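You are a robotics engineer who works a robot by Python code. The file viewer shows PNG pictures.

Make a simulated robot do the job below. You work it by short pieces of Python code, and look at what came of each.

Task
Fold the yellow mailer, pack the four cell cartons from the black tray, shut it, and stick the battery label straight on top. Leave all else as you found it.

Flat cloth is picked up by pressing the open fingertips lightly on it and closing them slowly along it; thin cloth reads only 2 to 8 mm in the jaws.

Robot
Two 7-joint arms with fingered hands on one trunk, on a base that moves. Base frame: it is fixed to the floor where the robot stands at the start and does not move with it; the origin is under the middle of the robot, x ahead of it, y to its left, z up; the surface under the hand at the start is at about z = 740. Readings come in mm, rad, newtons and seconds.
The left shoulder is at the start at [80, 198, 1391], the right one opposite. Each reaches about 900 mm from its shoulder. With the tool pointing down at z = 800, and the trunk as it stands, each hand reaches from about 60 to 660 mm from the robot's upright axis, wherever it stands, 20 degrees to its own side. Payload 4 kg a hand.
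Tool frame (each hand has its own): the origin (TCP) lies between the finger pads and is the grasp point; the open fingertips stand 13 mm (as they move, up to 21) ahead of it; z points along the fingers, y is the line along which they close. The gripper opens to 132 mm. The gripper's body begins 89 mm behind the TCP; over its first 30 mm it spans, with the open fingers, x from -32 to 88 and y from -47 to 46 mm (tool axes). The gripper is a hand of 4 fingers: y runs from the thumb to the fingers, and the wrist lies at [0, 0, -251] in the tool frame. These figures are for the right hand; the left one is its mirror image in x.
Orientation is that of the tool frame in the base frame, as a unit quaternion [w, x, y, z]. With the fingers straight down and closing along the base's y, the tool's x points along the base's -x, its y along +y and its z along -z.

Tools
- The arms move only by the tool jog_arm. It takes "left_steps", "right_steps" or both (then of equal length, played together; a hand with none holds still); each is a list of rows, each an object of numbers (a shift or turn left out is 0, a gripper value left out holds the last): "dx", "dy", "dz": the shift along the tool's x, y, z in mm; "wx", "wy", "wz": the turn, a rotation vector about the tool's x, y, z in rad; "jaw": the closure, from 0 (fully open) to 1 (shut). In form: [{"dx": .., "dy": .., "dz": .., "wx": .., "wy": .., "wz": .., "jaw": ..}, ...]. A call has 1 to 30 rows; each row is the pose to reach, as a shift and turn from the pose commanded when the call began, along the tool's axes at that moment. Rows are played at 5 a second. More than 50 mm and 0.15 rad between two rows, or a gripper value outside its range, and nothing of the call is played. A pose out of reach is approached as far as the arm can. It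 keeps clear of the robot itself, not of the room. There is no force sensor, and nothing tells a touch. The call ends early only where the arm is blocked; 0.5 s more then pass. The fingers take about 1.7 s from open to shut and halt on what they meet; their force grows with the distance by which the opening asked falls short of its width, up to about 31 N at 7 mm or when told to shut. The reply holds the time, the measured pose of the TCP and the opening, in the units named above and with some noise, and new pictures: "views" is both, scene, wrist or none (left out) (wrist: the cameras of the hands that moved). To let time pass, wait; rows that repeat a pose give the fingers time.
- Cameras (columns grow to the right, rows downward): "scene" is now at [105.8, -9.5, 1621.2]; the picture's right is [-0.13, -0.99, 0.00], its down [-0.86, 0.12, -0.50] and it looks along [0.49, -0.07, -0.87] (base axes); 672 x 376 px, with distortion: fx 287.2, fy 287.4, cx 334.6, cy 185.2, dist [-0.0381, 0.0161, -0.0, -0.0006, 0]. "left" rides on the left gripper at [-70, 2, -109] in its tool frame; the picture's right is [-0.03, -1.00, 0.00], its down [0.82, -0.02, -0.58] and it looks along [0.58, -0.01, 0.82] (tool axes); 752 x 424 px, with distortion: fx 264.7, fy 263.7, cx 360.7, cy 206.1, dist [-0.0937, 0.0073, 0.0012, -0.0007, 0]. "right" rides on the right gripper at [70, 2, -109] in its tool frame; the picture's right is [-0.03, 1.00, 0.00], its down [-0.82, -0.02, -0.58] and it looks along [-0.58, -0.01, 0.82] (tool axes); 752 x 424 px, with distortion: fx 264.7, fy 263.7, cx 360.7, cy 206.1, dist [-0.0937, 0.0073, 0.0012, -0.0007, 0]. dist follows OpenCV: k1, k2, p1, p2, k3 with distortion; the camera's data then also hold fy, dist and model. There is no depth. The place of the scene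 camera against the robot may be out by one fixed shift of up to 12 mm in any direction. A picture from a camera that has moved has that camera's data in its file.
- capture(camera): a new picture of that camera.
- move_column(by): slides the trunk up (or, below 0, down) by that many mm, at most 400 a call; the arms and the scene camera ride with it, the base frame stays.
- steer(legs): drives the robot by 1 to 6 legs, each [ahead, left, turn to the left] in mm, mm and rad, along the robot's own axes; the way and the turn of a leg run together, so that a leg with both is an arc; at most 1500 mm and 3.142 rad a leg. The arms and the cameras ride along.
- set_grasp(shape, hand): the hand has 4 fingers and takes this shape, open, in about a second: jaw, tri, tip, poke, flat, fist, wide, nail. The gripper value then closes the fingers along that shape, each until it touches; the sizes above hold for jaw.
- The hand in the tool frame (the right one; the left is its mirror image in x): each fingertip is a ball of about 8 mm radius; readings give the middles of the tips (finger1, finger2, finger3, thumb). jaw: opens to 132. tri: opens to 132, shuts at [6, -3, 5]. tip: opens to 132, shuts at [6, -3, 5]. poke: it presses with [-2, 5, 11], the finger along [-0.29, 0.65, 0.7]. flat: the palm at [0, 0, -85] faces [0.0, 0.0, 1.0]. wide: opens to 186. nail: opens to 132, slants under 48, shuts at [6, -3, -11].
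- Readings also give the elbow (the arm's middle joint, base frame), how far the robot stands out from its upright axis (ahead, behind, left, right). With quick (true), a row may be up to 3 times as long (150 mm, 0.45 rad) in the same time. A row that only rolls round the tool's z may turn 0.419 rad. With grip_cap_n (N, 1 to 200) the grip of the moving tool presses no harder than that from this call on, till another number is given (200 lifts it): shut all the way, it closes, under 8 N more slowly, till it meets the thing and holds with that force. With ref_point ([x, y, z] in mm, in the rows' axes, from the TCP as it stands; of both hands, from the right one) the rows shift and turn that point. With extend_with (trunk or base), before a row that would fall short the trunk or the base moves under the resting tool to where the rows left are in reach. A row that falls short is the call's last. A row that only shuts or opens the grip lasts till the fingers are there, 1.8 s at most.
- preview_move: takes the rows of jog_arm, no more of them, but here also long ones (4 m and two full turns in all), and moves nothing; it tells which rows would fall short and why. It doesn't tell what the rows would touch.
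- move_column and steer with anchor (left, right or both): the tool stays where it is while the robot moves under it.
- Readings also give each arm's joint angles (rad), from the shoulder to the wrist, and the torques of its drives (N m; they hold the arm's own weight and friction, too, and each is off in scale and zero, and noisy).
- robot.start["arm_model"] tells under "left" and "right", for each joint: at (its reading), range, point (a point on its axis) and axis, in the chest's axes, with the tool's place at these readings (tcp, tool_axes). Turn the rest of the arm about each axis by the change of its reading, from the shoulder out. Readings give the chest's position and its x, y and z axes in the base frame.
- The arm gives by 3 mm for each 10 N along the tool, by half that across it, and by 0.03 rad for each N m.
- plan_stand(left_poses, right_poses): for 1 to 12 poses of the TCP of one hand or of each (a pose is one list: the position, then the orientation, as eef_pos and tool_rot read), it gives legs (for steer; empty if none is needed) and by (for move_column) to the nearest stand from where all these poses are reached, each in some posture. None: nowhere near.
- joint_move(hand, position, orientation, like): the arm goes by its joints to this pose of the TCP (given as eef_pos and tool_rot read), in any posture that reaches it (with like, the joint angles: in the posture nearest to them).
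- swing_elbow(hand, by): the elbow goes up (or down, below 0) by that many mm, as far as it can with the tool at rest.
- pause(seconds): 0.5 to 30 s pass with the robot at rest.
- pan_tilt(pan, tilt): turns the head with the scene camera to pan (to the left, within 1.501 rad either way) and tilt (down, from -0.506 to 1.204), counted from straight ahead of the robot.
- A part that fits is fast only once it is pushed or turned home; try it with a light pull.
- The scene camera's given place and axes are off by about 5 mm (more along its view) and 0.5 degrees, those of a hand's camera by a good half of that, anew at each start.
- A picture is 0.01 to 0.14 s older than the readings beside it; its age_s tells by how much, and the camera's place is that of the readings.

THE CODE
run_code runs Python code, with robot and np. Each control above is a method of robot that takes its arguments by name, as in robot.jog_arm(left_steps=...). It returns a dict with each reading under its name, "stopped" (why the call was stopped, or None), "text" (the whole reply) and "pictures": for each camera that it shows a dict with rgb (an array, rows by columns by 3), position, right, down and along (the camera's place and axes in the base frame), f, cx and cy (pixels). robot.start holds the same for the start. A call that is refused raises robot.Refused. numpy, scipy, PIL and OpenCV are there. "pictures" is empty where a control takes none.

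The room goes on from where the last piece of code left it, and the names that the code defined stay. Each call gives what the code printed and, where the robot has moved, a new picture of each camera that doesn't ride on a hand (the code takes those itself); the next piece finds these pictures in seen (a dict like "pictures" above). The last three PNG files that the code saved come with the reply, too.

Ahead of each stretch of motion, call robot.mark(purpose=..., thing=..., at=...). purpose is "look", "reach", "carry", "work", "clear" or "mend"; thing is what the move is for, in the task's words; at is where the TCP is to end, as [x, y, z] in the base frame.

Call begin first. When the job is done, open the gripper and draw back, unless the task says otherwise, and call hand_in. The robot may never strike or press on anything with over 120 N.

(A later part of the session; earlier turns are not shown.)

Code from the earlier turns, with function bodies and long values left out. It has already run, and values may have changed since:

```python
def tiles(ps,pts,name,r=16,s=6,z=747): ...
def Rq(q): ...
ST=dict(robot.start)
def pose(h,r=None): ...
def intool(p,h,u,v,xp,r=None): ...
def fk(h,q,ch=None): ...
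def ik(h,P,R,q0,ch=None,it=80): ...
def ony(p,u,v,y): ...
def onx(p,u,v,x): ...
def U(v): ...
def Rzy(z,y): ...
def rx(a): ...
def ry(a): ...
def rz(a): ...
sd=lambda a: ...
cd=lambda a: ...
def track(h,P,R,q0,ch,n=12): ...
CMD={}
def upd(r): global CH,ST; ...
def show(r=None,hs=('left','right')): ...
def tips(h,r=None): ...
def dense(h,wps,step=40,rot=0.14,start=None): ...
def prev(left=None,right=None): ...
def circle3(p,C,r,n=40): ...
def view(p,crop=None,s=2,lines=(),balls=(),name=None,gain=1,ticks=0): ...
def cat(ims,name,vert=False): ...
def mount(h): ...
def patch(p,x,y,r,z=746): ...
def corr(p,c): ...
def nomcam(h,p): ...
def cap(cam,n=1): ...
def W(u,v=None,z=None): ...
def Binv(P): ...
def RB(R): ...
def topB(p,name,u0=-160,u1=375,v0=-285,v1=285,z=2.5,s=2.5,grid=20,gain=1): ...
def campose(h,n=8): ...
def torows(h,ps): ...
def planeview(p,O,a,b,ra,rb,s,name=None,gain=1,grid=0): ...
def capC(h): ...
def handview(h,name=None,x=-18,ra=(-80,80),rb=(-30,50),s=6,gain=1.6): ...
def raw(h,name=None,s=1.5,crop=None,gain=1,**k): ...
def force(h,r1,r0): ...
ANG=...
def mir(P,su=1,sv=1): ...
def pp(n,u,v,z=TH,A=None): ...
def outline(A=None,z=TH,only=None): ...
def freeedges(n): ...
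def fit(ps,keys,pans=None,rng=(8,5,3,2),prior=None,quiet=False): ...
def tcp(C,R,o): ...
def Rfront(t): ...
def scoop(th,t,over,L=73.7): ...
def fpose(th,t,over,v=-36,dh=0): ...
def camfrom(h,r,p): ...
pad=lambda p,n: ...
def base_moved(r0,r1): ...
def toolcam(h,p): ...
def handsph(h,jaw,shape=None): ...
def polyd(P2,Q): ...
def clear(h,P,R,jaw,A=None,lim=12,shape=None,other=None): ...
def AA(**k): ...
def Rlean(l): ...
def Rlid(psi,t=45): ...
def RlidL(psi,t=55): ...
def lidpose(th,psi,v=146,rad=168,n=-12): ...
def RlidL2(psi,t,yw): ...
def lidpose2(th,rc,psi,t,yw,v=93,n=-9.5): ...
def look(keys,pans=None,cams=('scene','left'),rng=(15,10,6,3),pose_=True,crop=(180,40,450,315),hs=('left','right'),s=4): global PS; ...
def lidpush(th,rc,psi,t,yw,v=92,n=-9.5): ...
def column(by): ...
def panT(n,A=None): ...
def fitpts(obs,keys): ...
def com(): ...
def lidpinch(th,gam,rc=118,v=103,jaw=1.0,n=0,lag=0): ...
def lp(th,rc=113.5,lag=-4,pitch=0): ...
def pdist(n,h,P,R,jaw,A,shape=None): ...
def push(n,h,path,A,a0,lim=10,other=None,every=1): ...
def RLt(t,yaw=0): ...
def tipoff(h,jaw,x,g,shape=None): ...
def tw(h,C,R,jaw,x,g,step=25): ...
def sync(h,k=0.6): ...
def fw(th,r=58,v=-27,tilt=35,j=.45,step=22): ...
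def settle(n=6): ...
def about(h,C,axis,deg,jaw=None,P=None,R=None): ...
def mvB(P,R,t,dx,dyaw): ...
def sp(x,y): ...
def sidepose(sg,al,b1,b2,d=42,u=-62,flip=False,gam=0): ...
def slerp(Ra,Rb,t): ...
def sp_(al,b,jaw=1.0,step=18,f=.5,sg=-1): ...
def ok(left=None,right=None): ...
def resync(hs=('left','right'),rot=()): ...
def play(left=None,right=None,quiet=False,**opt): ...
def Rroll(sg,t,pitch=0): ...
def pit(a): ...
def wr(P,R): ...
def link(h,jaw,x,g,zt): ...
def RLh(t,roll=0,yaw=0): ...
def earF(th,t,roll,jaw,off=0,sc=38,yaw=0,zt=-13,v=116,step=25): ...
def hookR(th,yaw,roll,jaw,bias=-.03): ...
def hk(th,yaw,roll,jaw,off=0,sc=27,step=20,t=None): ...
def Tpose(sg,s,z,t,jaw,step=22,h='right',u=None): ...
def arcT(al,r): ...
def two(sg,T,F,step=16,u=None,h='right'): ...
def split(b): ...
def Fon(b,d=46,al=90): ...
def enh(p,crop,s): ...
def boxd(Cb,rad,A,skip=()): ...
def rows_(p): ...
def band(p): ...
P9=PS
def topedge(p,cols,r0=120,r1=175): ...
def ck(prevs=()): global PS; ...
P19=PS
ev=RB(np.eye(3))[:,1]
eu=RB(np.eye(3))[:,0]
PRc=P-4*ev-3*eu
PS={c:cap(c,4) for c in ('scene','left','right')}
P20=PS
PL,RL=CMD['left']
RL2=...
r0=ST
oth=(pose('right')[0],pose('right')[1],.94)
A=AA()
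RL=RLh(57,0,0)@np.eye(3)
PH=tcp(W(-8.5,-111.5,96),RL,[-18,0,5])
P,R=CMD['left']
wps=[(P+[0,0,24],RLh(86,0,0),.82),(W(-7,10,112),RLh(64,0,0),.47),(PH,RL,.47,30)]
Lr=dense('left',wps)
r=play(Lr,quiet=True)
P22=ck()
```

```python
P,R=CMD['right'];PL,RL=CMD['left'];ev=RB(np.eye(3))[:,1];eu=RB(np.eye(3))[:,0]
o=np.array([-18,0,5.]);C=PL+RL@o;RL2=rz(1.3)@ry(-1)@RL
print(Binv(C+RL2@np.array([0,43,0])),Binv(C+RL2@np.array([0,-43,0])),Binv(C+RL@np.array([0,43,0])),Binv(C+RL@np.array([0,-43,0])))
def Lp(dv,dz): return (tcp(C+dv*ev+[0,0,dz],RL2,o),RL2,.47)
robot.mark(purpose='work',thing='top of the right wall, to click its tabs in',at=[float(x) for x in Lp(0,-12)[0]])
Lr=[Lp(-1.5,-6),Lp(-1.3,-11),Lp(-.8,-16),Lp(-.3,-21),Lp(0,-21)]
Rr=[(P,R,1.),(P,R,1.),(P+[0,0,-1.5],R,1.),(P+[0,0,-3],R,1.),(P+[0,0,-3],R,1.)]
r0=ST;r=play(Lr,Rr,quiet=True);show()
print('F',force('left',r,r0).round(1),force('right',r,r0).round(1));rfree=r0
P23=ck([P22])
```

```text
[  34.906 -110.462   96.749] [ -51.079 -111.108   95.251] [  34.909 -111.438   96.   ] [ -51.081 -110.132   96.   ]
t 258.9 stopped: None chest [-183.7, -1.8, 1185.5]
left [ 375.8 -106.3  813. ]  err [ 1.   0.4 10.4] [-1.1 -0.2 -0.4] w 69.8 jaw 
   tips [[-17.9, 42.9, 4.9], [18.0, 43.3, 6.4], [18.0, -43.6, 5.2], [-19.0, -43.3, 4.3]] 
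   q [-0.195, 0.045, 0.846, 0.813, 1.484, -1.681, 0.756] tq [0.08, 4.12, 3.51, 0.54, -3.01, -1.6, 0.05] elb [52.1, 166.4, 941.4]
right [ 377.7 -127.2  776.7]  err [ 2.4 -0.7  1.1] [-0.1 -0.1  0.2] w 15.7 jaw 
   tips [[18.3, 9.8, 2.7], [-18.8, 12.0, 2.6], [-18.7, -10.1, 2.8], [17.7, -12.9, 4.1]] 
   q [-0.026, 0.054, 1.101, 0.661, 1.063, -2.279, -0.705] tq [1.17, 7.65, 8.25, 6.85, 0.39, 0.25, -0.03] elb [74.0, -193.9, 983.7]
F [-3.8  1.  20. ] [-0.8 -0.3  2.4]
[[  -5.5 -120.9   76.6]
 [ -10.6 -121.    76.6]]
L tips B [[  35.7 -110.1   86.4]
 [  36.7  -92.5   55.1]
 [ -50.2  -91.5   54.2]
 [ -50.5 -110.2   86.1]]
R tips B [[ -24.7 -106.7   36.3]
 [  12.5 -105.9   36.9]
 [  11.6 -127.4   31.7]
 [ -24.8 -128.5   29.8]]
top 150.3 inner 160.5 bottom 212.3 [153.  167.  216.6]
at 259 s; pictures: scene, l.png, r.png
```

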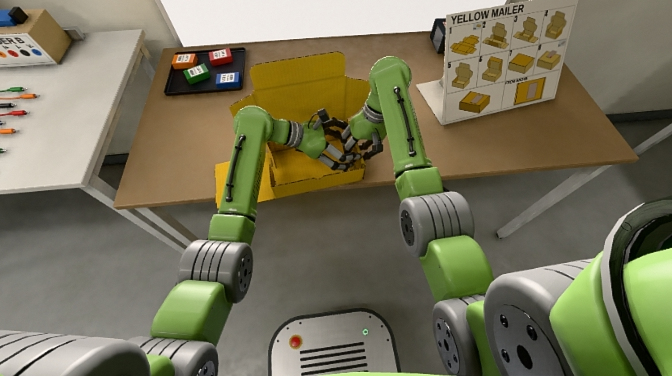

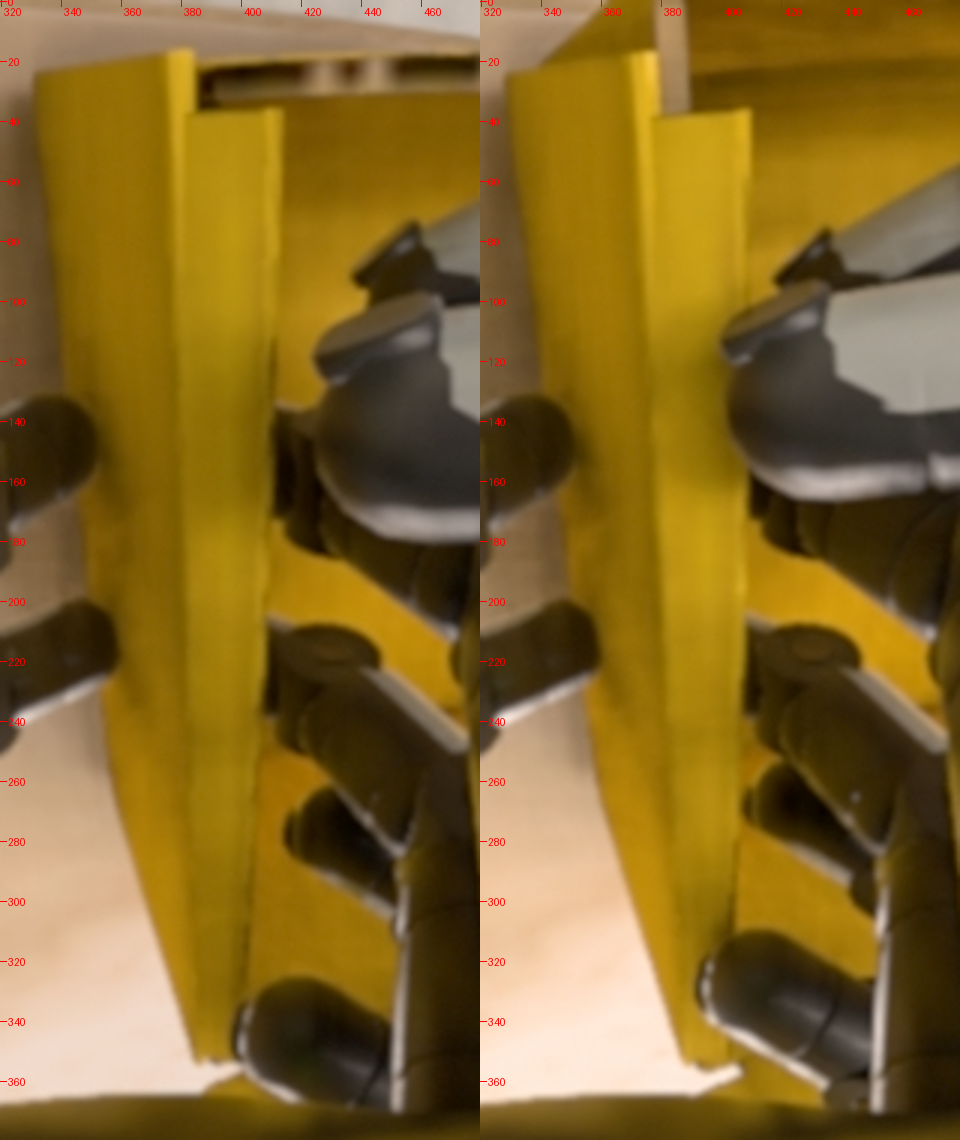

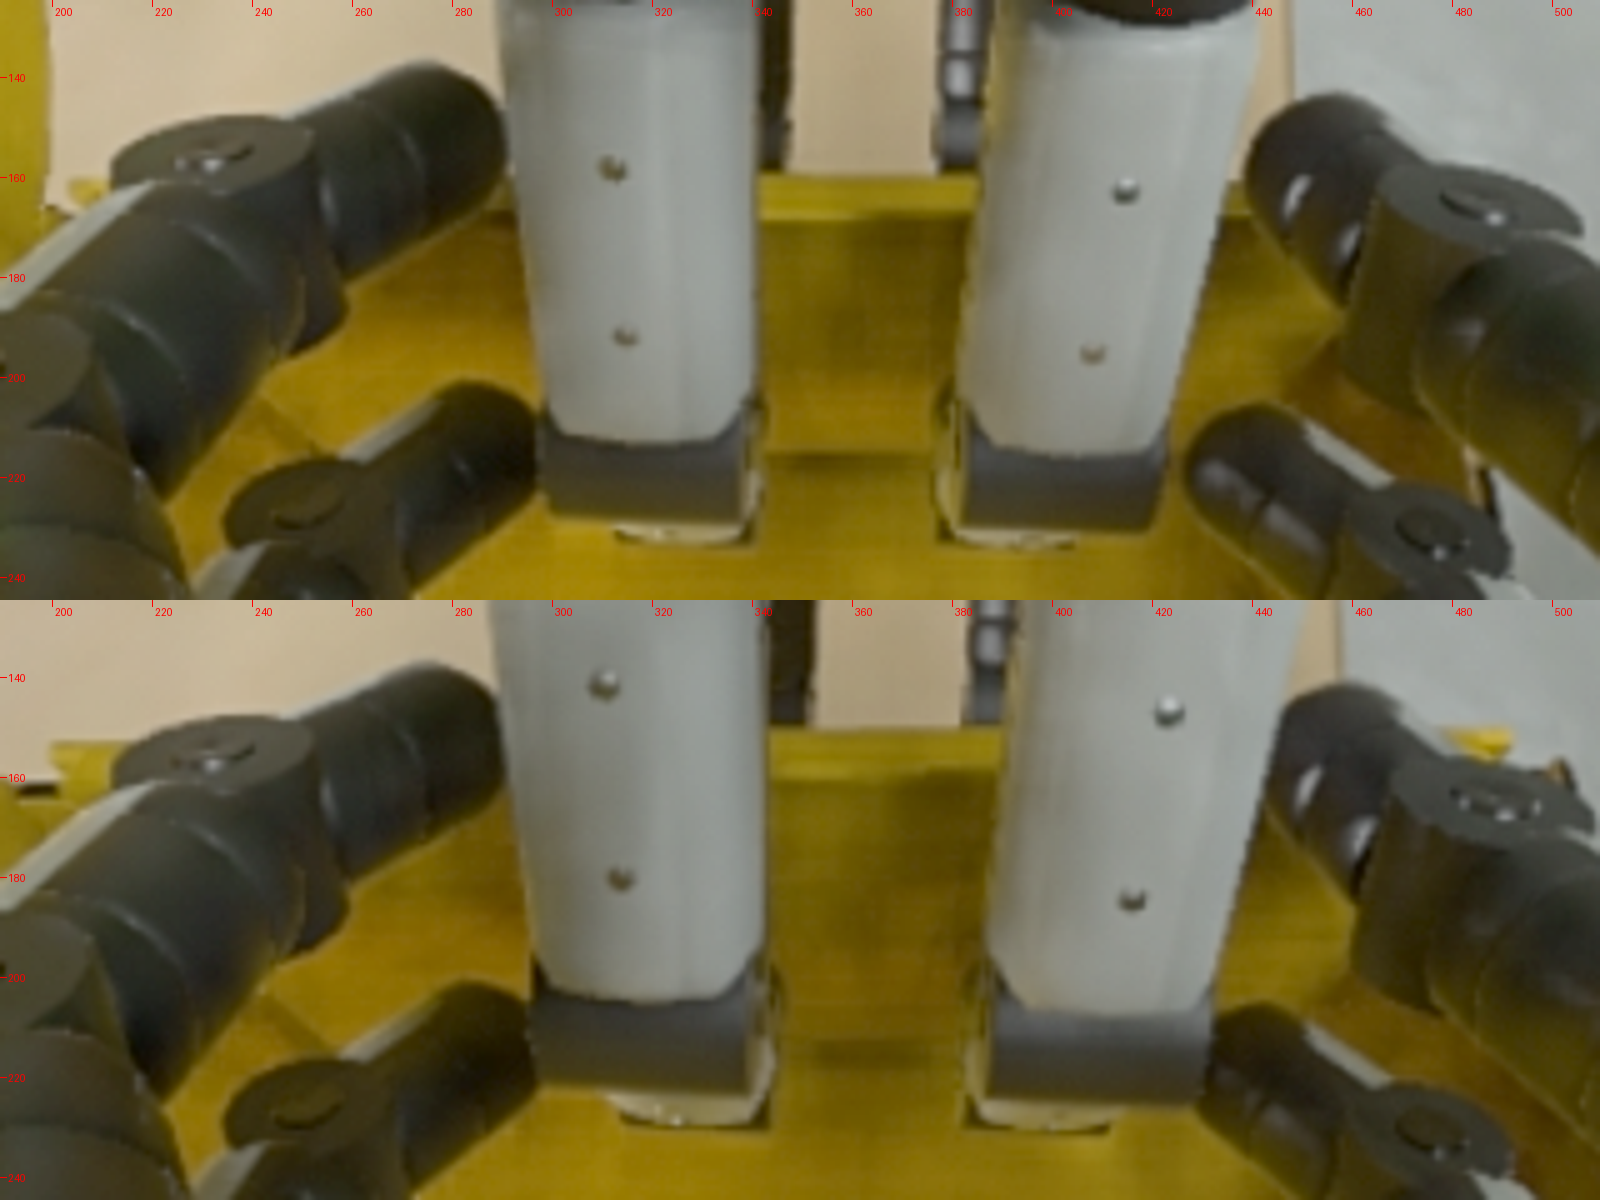

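```python
def Redges(p,row,c0=350,c1=420):
    a=p['rgb'].astype(float)[row-3:row+4,c0:c1].mean(0);return a
import matplotlib
matplotlib.use('Agg');import matplotlib.pyplot as plt
fig,ax=plt.subplots(2,3,figsize=(18,10))
for k,(nm,p) in enumerate((('P22',P22),('P23',P23),('P9',P9))):
    c0=355
    for row in (45,60,80,190):
        a=Redges(p['right'],row,c0,c0+75);ax[0,k].plot(np.arange(c0,c0+75),a[:,1],label=str(row))
    ax[0,k].legend();ax[0,k].grid();ax[0,k].set_title(nm+' R')
    a=p['left']['rgb'].astype(float)
    for c in (352,360,370):
        ax[1,k].plot(np.arange(140,230),a[140:230,c-3:c+4,1].mean(1));ax[1,k].plot(np.arange(140,230),a[140:230,c-3:c+4,2].mean(1),':')
    ax[1,k].grid()
plt.tight_layout();plt.savefig('l.png',dpi=100)
for nm,p in (('P22',P22),('P23',P23),('P9',P9)): print(nm,Binv(np.array(p['right']['position'])).round(1),Binv(np.array(p['left']['position'])).round(1))
```

```text
Traceback (most recent call last):
  File "code203", line 3, in <module>
    import matplotlib
ModuleNotFoundError: No module named 'matplotlib'
at 259 s; pictures: none, as the robot has not moved
```

```python
np.set_printoptions(linewidth=250)
for nm,p in (('P22',P22),('P23',P23),('P9',P9)):
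    print(nm,'Rcam',Binv(np.array(p['right']['position'])).round(1),'Lcam',Binv(np.array(p['left']['position'])).round(1))
    for row in (25,50,190):
        a=Redges(p['right'],row,364,420);print(row,a[:,1].round(0).astype(int))
    a=p['left']['rgb'].astype(float)[146:176,356:368].mean(1);print('L',a[:,1].round(0).astype(int),'\n ',a[:,2].round(0).astype(int))
cat([view(p['right'],(360,10,420,70),10,gain=1.1,ticks=5) for p in (P22,P23,P9)],'l.png')
```

```text
P22 Rcam [ -72.7 -140.8  140.8] Lcam [ -2.8 -42.8 200.4]
25 [ 87  87  86  86  85  84  83  83  84  88  93 105 122 137 142 146 150 150 149 140 114  78  49  35  28  23  22  23  24  23  22  21  21  21  19  18  17  18  20  21  22  22  23  25  26  27  27  27  27  28  28  28  28  28  28  32]
50 [ 87  86  86  85  84  84  83  82  80  81  84  89  98 113 129 137 135 126 118 116 118 118 118 119 119 120 119 120 120 120 120 120 121 122 122 120 120 119 119 118 117 117 116 116 120 128 132 130 119 102  82  68  63  63  62  62]
190 [ 66  68  69  69  68  70  70  71  70  70  70  70  69  68  68  70  74  82  91  99 103 105 106 108 108 109 110 110 111 113 115 116 115 114 112 110 110 108 107 106 109 113 117 117 112 102  92  89  90  92  93  96  98  99 100 101]
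L [125 125 124 123 122 122 122 121 121 120 120 120 121 108  89  82  83  88  88  86  83  76  69  51  44  43  42  41  43  45] 
  [88 88 88 88 87 87 86 85 85 83 83 84 82 62 30 10  3  4  4  4  3  3  5  0  0  0  0  0  0  1]
P23 Rcam [ -72.1 -140.   141.2] Lcam [ -5.8 -41.7 190.1]
25 [ 92  91  90  91  96 105 120 137 148 153 159 169 175 175 160 135 113 107 108 109 109 109 110 109 100  78  59  52  52  51  50  48  47  46  46  46  45  45  45  45  44  45  44  44  44  43  43  44  44  44  45  46  48  48  49  50]
50 [ 93  92  90  90  88  90  93 101 120 139 149 152 149 140 132 131 131 132 134 135 136 137 137 138 138 139 139 139 141 141 141 142 142 141 140 139 137 136 136 136 138 142 145 146 146 134 110  89  83  84  86  86  86  87  87  88]
190 [ 77  78  78  77  78  80  81  80  80  79  78  76  75  75  78  87  98 110 118 122 124 125 125 126 127 128 130 130 132 134 136 136 136 134 132 130 128 127 125 125 127 133 138 136 125 112 106 105 104 106 106 107 108 108 109 110]
L [116 116 117 118  98  81  77  81  84  82  79  82  85  82  74  62  55  55  56  57  57  57  58  57  57  56  55  53  51  50] 
  [83 83 83 81 53 23  7  4  4  2  0  3  4  4  3  0  0  0  1  1  1  1  2  1  1  1  1  0  0  0]
P9 Rcam [ -71.7 -133.   145.5] Lcam [  0.2 -43.1 192.8]
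25 [ 91  92  92  92  92  92  93  94  94  94  93  92  92  91  90  89  88  87  87  89  94 105 124 140 147 151 154 155 150 132 104  80  69  64  61  58  54  52  52  50  50  49  49  48  48  49  48  49  50  50  49  49  49  49  49  48]
50 [ 94  94  94  94  93  93  94  94  94  93  93  92  91  90  89  89  88  87  87  87  90  98 113 129 138 137 130 123 122 122 123 124 125 124 124 124 123 123 123 123 123 123 123 122 120 119 117 116 114 113 112 116 121 127 132 131]
190 [ 75  76  76  77  78  77  76  76  75  74  73  74  75  75  75  75  75  74  73  72  72  75  82  92 104 111 114 116 117 117 117 116 117 117 119 121 122 123 122 121 120 119 117 116 115 117 118 115 109 105 103 103 104 106 107 107]
L [124 122 122 121 121 120 119 119 118 117 118 119  96  81  84  88  90  88  85  88  87  76  67  54  49  48  48  48  50  51] 
  [89 88 88 87 86 85 84 83 82 81 81 77 41 12  5  4  4  2  0  4  6  2  1  1  0  0  0  0  0  0]
at 259 s; pictures: l.png
```

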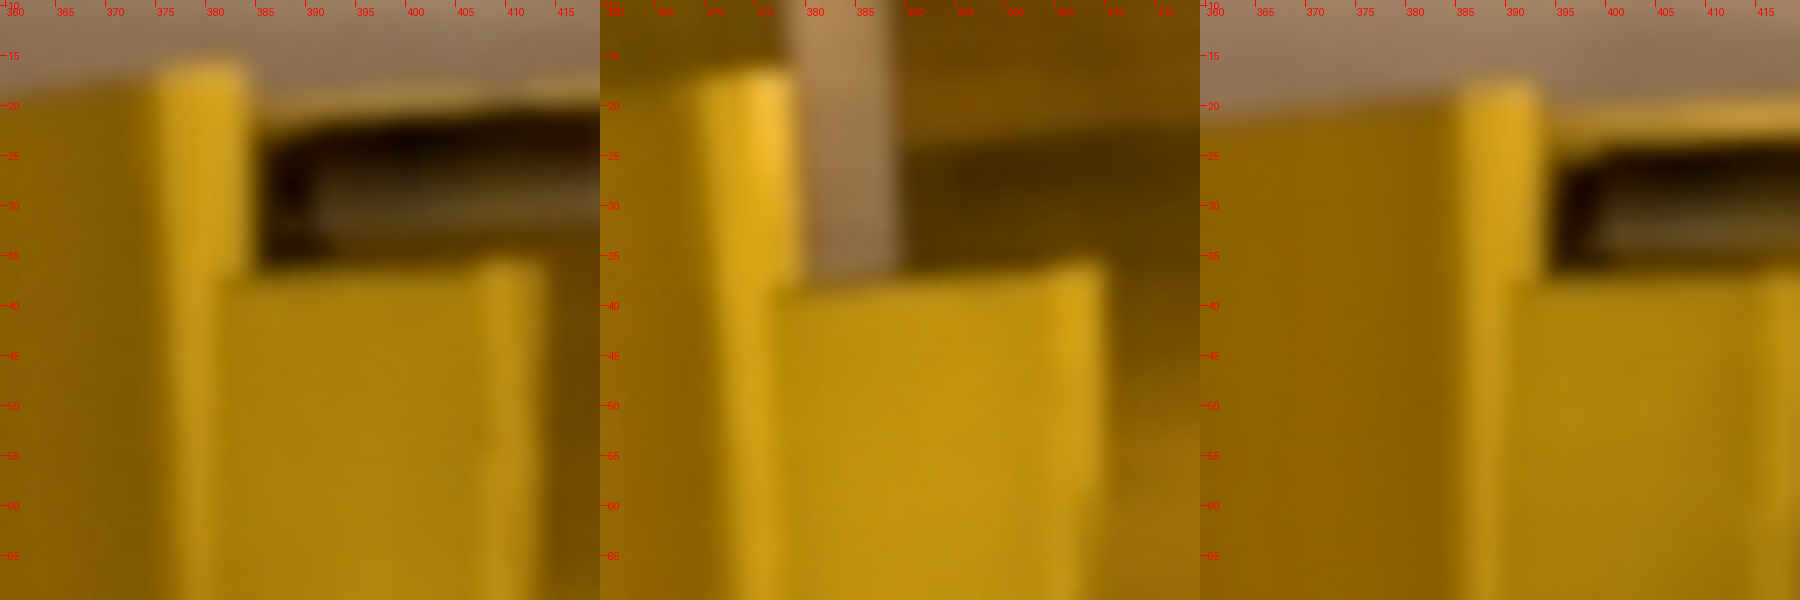

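```python
P,R=CMD['right']
robot.mark(purpose='work',thing='top of the right wall, to click its tabs in',at=[float(x) for x in Lp(0,-13)[0]])
Lr=[Lp(-1,-25),Lp(-2,-29),Lp(-2.5,-32),Lp(-3,-35),Lp(-3,-35)]
Rr=[(P+[0,0,-1],R,1.),(P+[0,0,-2],R,1.),(P+[0,0,-3],R,1.),(P+[0,0,-4],R,1.),(P+[0,0,-4],R,1.)]
r0=ST;r=play(Lr,Rr,quiet=True);show()
print('F',force('left',r,rfree).round(1),force('right',r,rfree).round(1))
P24=ck([P22,P23])
def prof(p):
    print(Redges(p['right'],50,364,420)[:,1].round(0).astype(int))
    a=p['left']['rgb'].astype(float)[144:176,356:368].mean(1);print('L',a[:,1].round(0).astype(int))
prof(P24)
```

```text
t 260.4 stopped: None chest [-186.3, -2.2, 1184.2]
left [ 375.9 -107.3  810.5]  err [ 0.9  2.3 21.9] [-2.4 -0.5 -0.7] w 70.0 jaw 
   tips [[-18.0, 41.9, 5.4], [18.0, 43.3, 6.4], [18.0, -43.6, 5.2], [-18.8, -44.0, 5.2]] 
   q [-0.194, 0.068, 0.819, 0.794, 1.503, -1.662, 0.717] tq [-1.53, -4.52, -5.09, -5.59, -7.29, -3.51, -0.23] elb [60.1, 163.0, 939.5]
right [ 376.5 -127.6  774. ]  err [ 1.2 -1.1  2.4] [-0.3 -0.4  0. ] w 16.6 jaw 
   tips [[18.3, 9.8, 2.7], [-18.8, 12.0, 2.6], [-17.7, -9.6, 2.0], [17.7, -12.9, 4.1]] 
   q [-0.024, 0.058, 1.089, 0.663, 1.052, -2.265, -0.716] tq [-0.62, 6.49, 7.08, 5.83, 1.11, 0.39, 0.01] elb [77.2, -191.8, 984.1]
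F [-7.   5.  39.3] [ 1.3 -3.5  3.7]
[[  -4.5 -121.9   76.6]
 [  -9.6 -122.    76.6]]
L tips B [[  34.7 -111.5   84.2]
 [  36.8  -94.    52.7]
 [ -50.1  -92.7   51.4]
 [ -51.2 -111.4   83. ]]
R tips B [[ -25.9 -107.    33.4]
 [  11.3 -106.3   34.3]
 [   9.4 -127.4   30. ]
 [ -26.1 -128.8   27. ]]
top 148.6 inner 160.5 bottom 217.2 [153.5 167.6 220. ]
[125 134 139 140 138 133 127 126 127 129 131 132 134 135 135 135 135 135 135 135 135 136 136 136 135 135 133 133 132 132 131 130 129 130 133 137 141 135 113  86  70  68  70  71  72  71  72  74  75  75  75  75  75  75  76  76]
L [123 122 123 124 120  90  83  86  88  90  92  89  88  88  88  87  80  67  60  59  61  63  63  64  65  66  65  65  64  62  62  60]
at 260 s; pictures: scene, l.png, r.png
```

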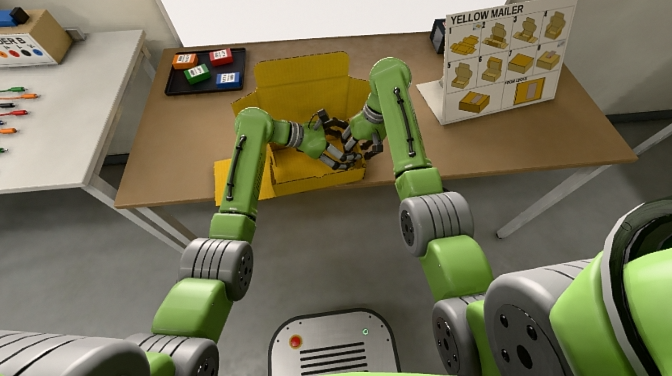

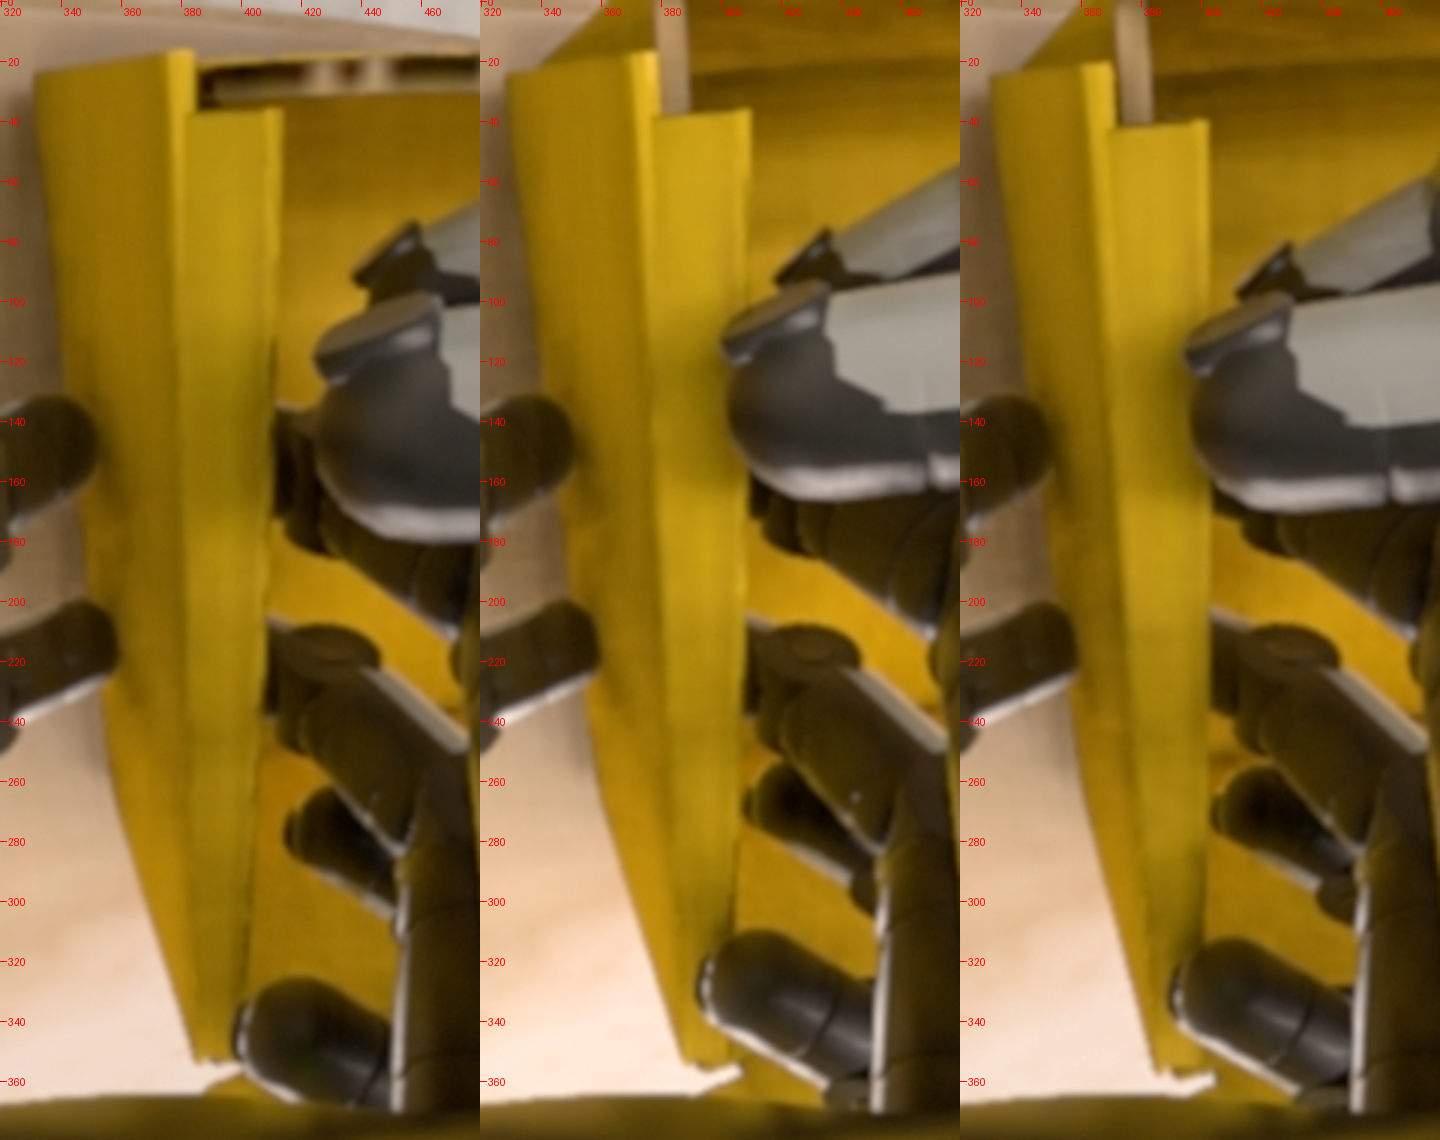

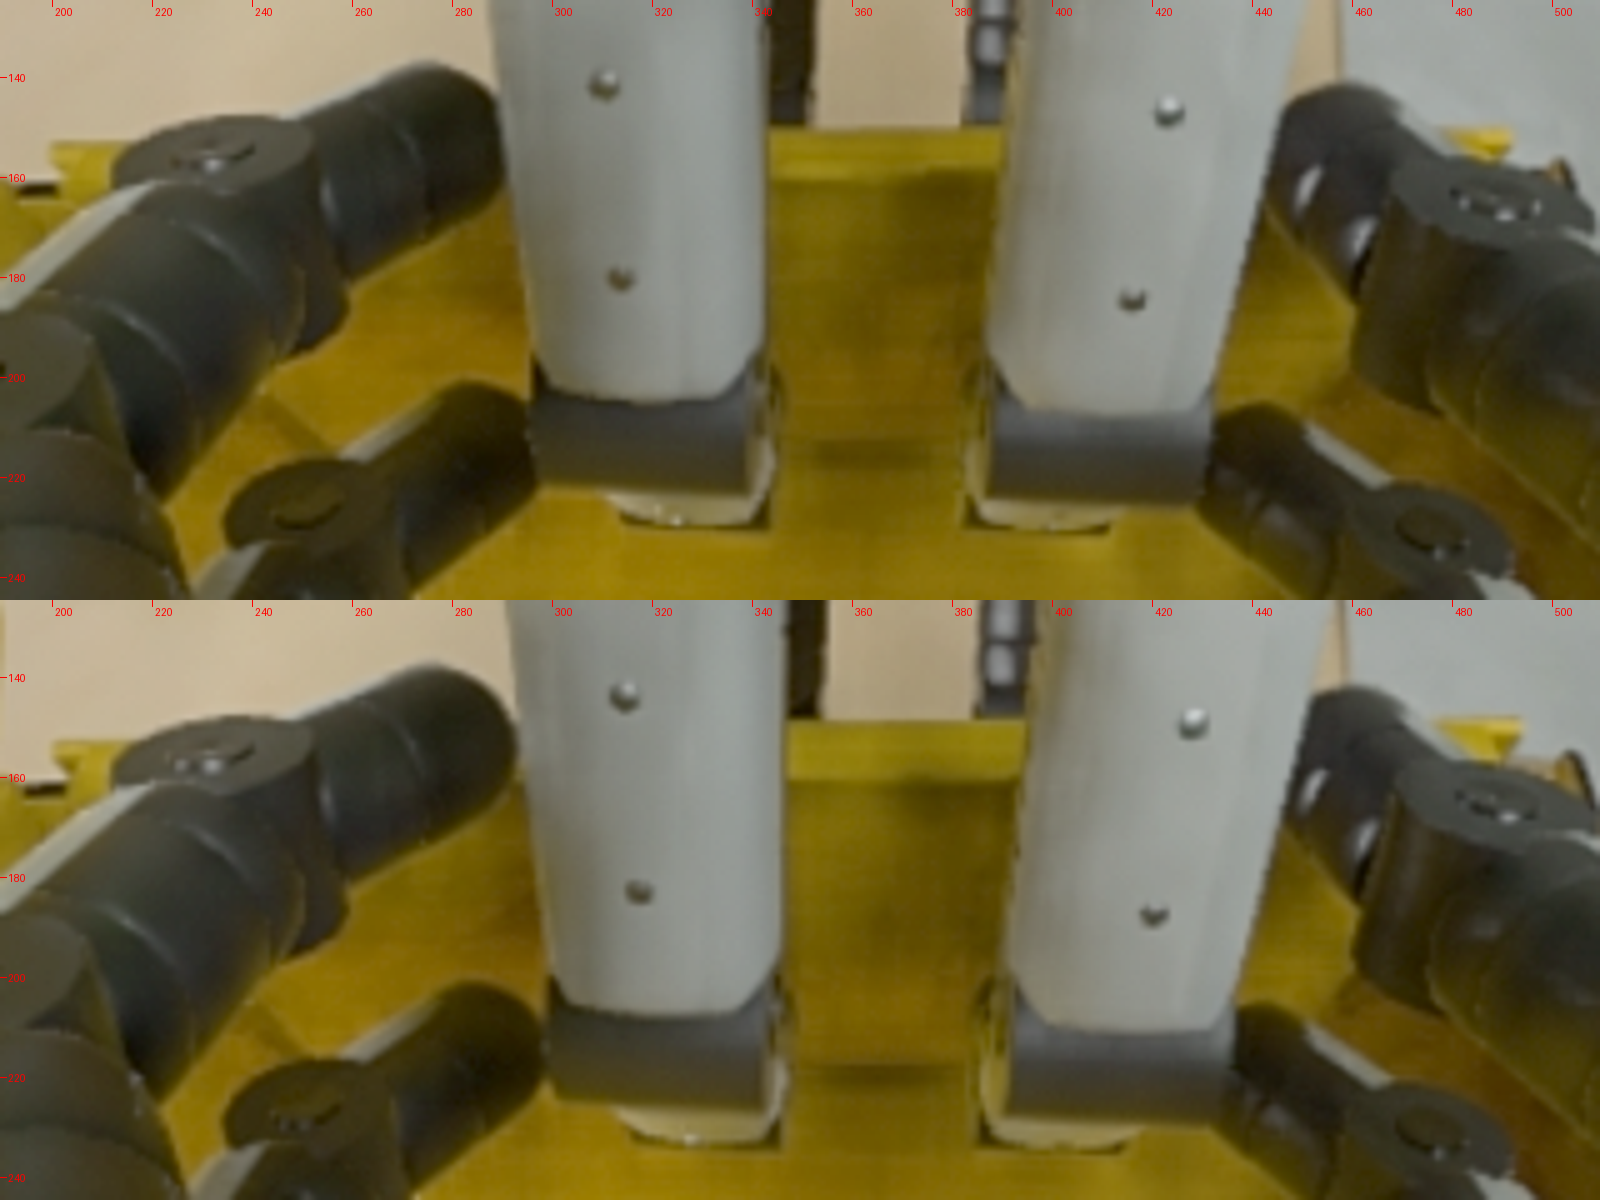

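```python
P,R=CMD['right']
Lr=[Lp(-3.5,-38),Lp(-4,-41),Lp(-4.5,-44),Lp(-4.5,-44)]
Rr=[(P+[0,0,-1],R,1.),(P+[0,0,-2],R,1.),(P+[0,0,-3],R,1.),(P+[0,0,-3],R,1.)]
r0=ST;r=play(Lr,Rr,quiet=True);show()
print('F',force('left',r,rfree).round(1),force('right',r,rfree).round(1),[k for k in r if k not in r0],r['text'][-120:])
P25=ck([P23,P24]);prof(P25)
```

```text
t 261.8 stopped: None chest [-186.6, -0.7, 1185.4]
left [ 376.2 -110.2  810.4]  err [ 1.1  0.9 30.8] [-3.3 -0.6 -0.6] w 69.8 jaw 
   tips [[-18.0, 41.9, 5.4], [18.0, 43.3, 6.4], [18.0, -43.6, 5.2], [-18.8, -44.0, 5.2]] 
   q [-0.194, 0.072, 0.806, 0.791, 1.511, -1.642, 0.702] tq [-0.76, -11.77, -12.62, -11.12, -10.85, -5.11, -0.35] elb [54.4, 164.6, 937.2]
right [ 376.7 -127.7  774.2]  err [ 1.4 -1.2  5.6] [-0.3 -0.7 -0. ] w 16.6 jaw 
   tips [[18.3, 9.8, 2.7], [-18.8, 12.0, 2.6], [-17.2, -10.2, 3.2], [18.4, -14.7, 4.4]] 
   q [-0.024, 0.059, 1.082, 0.667, 1.047, -2.258, -0.721] tq [-1.91, 5.49, 6.52, 4.91, 1.52, 0.29, 0.05] elb [76.2, -192.8, 979.6]
F [-9.6  4.8 54.8] [ 4.1 -5.4  3.7] [] .4]
chest axes: [[1.0, 0.0034, 0.0039], [-0.0034, 1.0, -0.0008], [-0.0039, 0.0008, 1.0]]
head pan, tilt: [-0.133, 1.049]
[[  -5.1 -123.3   76.6]
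 [ -10.1 -123.5   76.6]]
L tips B [[  34.7 -114.1   84.3]
 [  36.9  -97.2   52.6]
 [ -50.   -96.    51.2]
 [ -51.2 -114.2   83.2]]
R tips B [[ -25.7 -107.1   33.5]
 [  11.5 -106.4   34.5]
 [   9.1 -127.8   29. ]
 [ -26.6 -130.6   26.4]]
top 148.7 inner 160.5 bottom 220.6 [155.8 170.  223.1]
[115 111 108 109 111 111 112 112 113 114 116 117 117 117 118 118 118 118 118 118 119 120 120 121 120 120 122 125 128 128 119  98  76  63  60  60  59  58  59  58  58  59  60  60  61  61  61  62  62  63  63  63  64  64  65  65]
L [123 126 127 128 126  99  86  87  90  92  94  91  90  89  90  88  80  69  62  62  65  66  66  66  67  67  67  68  67  66  65  66]
at 262 s; pictures: scene, l.png, r.png
```

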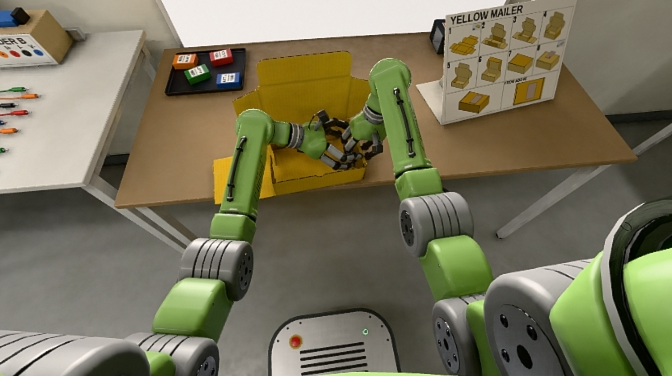

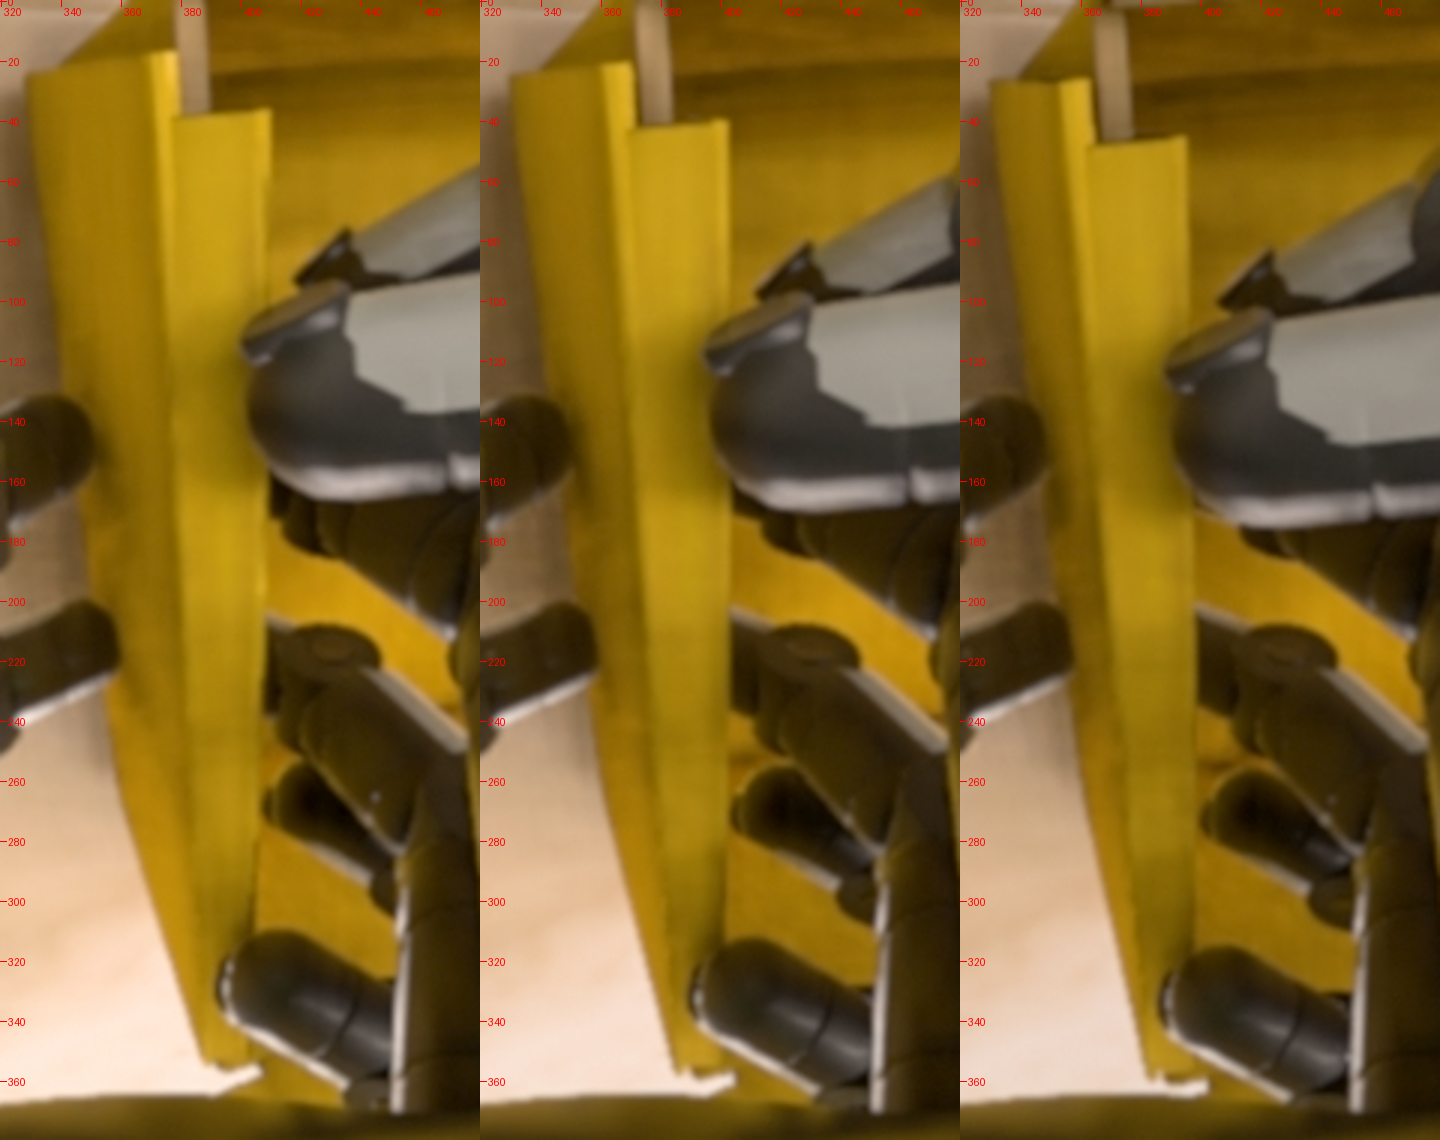

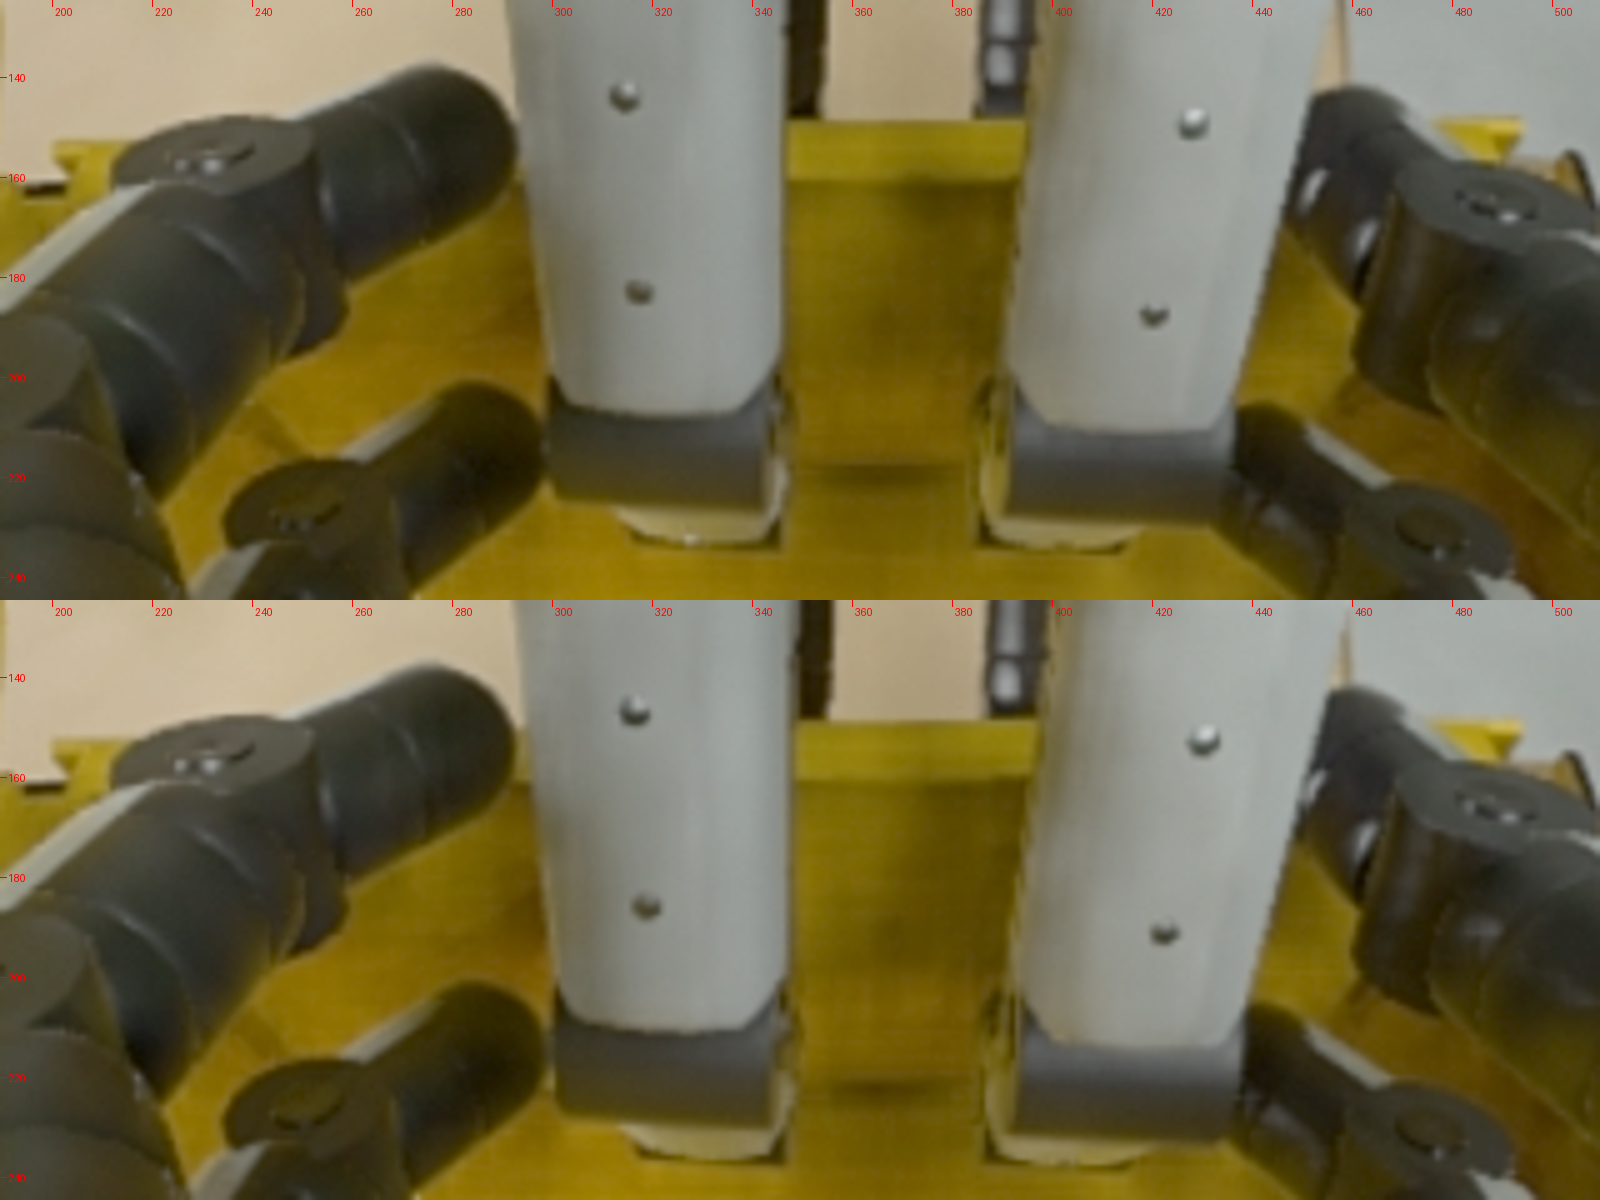

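```python
P,R=CMD['right']
Lr=[Lp(-2,-41),Lp(-0.5,-38),Lp(0,-36),Lp(0,-36)]
r=play(Lr,quiet=True)
robot.mark(purpose='clear',thing='right wall of the yellow mailer',at=[float(x) for x in P+[0,0,7]])
r=play(None,[(P+[0,0,2],R,.88),(P+[0,0,5],R,.8),(P+[0,0,7],R,.8)],quiet=True,grip_cap_n=200);show()
print('F',force('left',r,rfree).round(1),force('right',r,rfree).round(1))
P26=ck([P24,P25]);prof(P26)
```

```text
t 264.5 stopped: None chest [-185.9, 0.3, 1184.6]
left [ 375.3 -105.5  810.6]  err [ 0.5  1.2 23. ] [-2.7 -0.4 -0. ] w 69.1 jaw 
   tips [[-18.9, 43.1, 4.4], [18.0, 43.3, 6.4], [18.0, -43.6, 5.2], [-18.4, -42.8, 5.7]] 
   q [-0.19, 0.052, 0.826, 0.805, 1.501, -1.658, 0.724] tq [1.53, -4.56, -6.53, -6.98, -8.42, -3.71, -0.33] elb [53.9, 166.3, 940.1]
right [ 374.8 -126.9  775.4]  err [-0.5 -0.4 -0.2] [-0.1 -0.1  0. ] w 26.7 jaw 
   tips [[18.6, 21.5, 5.5], [-18.5, 21.4, 5.1], [-18.0, -20.8, 5.1], [17.6, -20.8, 4.8]] 
   q [-0.026, 0.058, 1.094, 0.658, 1.058, -2.271, -0.712] tq [1.29, 8.48, 9.36, 8.71, 0.41, 0.14, 0.04] elb [76.0, -192.3, 982.2]
F [-10.5   1.1  42.5] [ 0.3  0.3 -1.1]
[[  -5.3 -120.7   76.6]
 [ -10.4 -120.8   76.6]]
L tips B [[  35.6 -108.7   85.6]
 [  36.3  -91.8   52.7]
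 [ -50.6  -91.5   51.6]
 [ -50.3 -110.2   82.8]]
R tips B [[ -27.4  -94.1   34.9]
 [   9.7  -95.7   35.3]
 [   7.7 -136.7   25.7]
 [ -27.9 -135.5   26. ]]
top 148.5 inner 160.5 bottom 214.6 [151.3 165.1 217.8]
[ 83  84  90  96 107 121 133 140 143 143 137 128 121 115 112 114 115 115 116 118 119 119 120 120 121 121 121 121 121 122 122 123 124 125 125 126 127 129 131 136 139 133 111  81  63  61  61  62  62  64  65  66  66  67  67  67]
L [119 119 120 120 115  81  84  89  91  93  95  95  96  95  95  96  92  76  63  59  61  62  64  64  65  66  66  66  65  64  63  61]
at 265 s; pictures: scene, l.png, r.png
```

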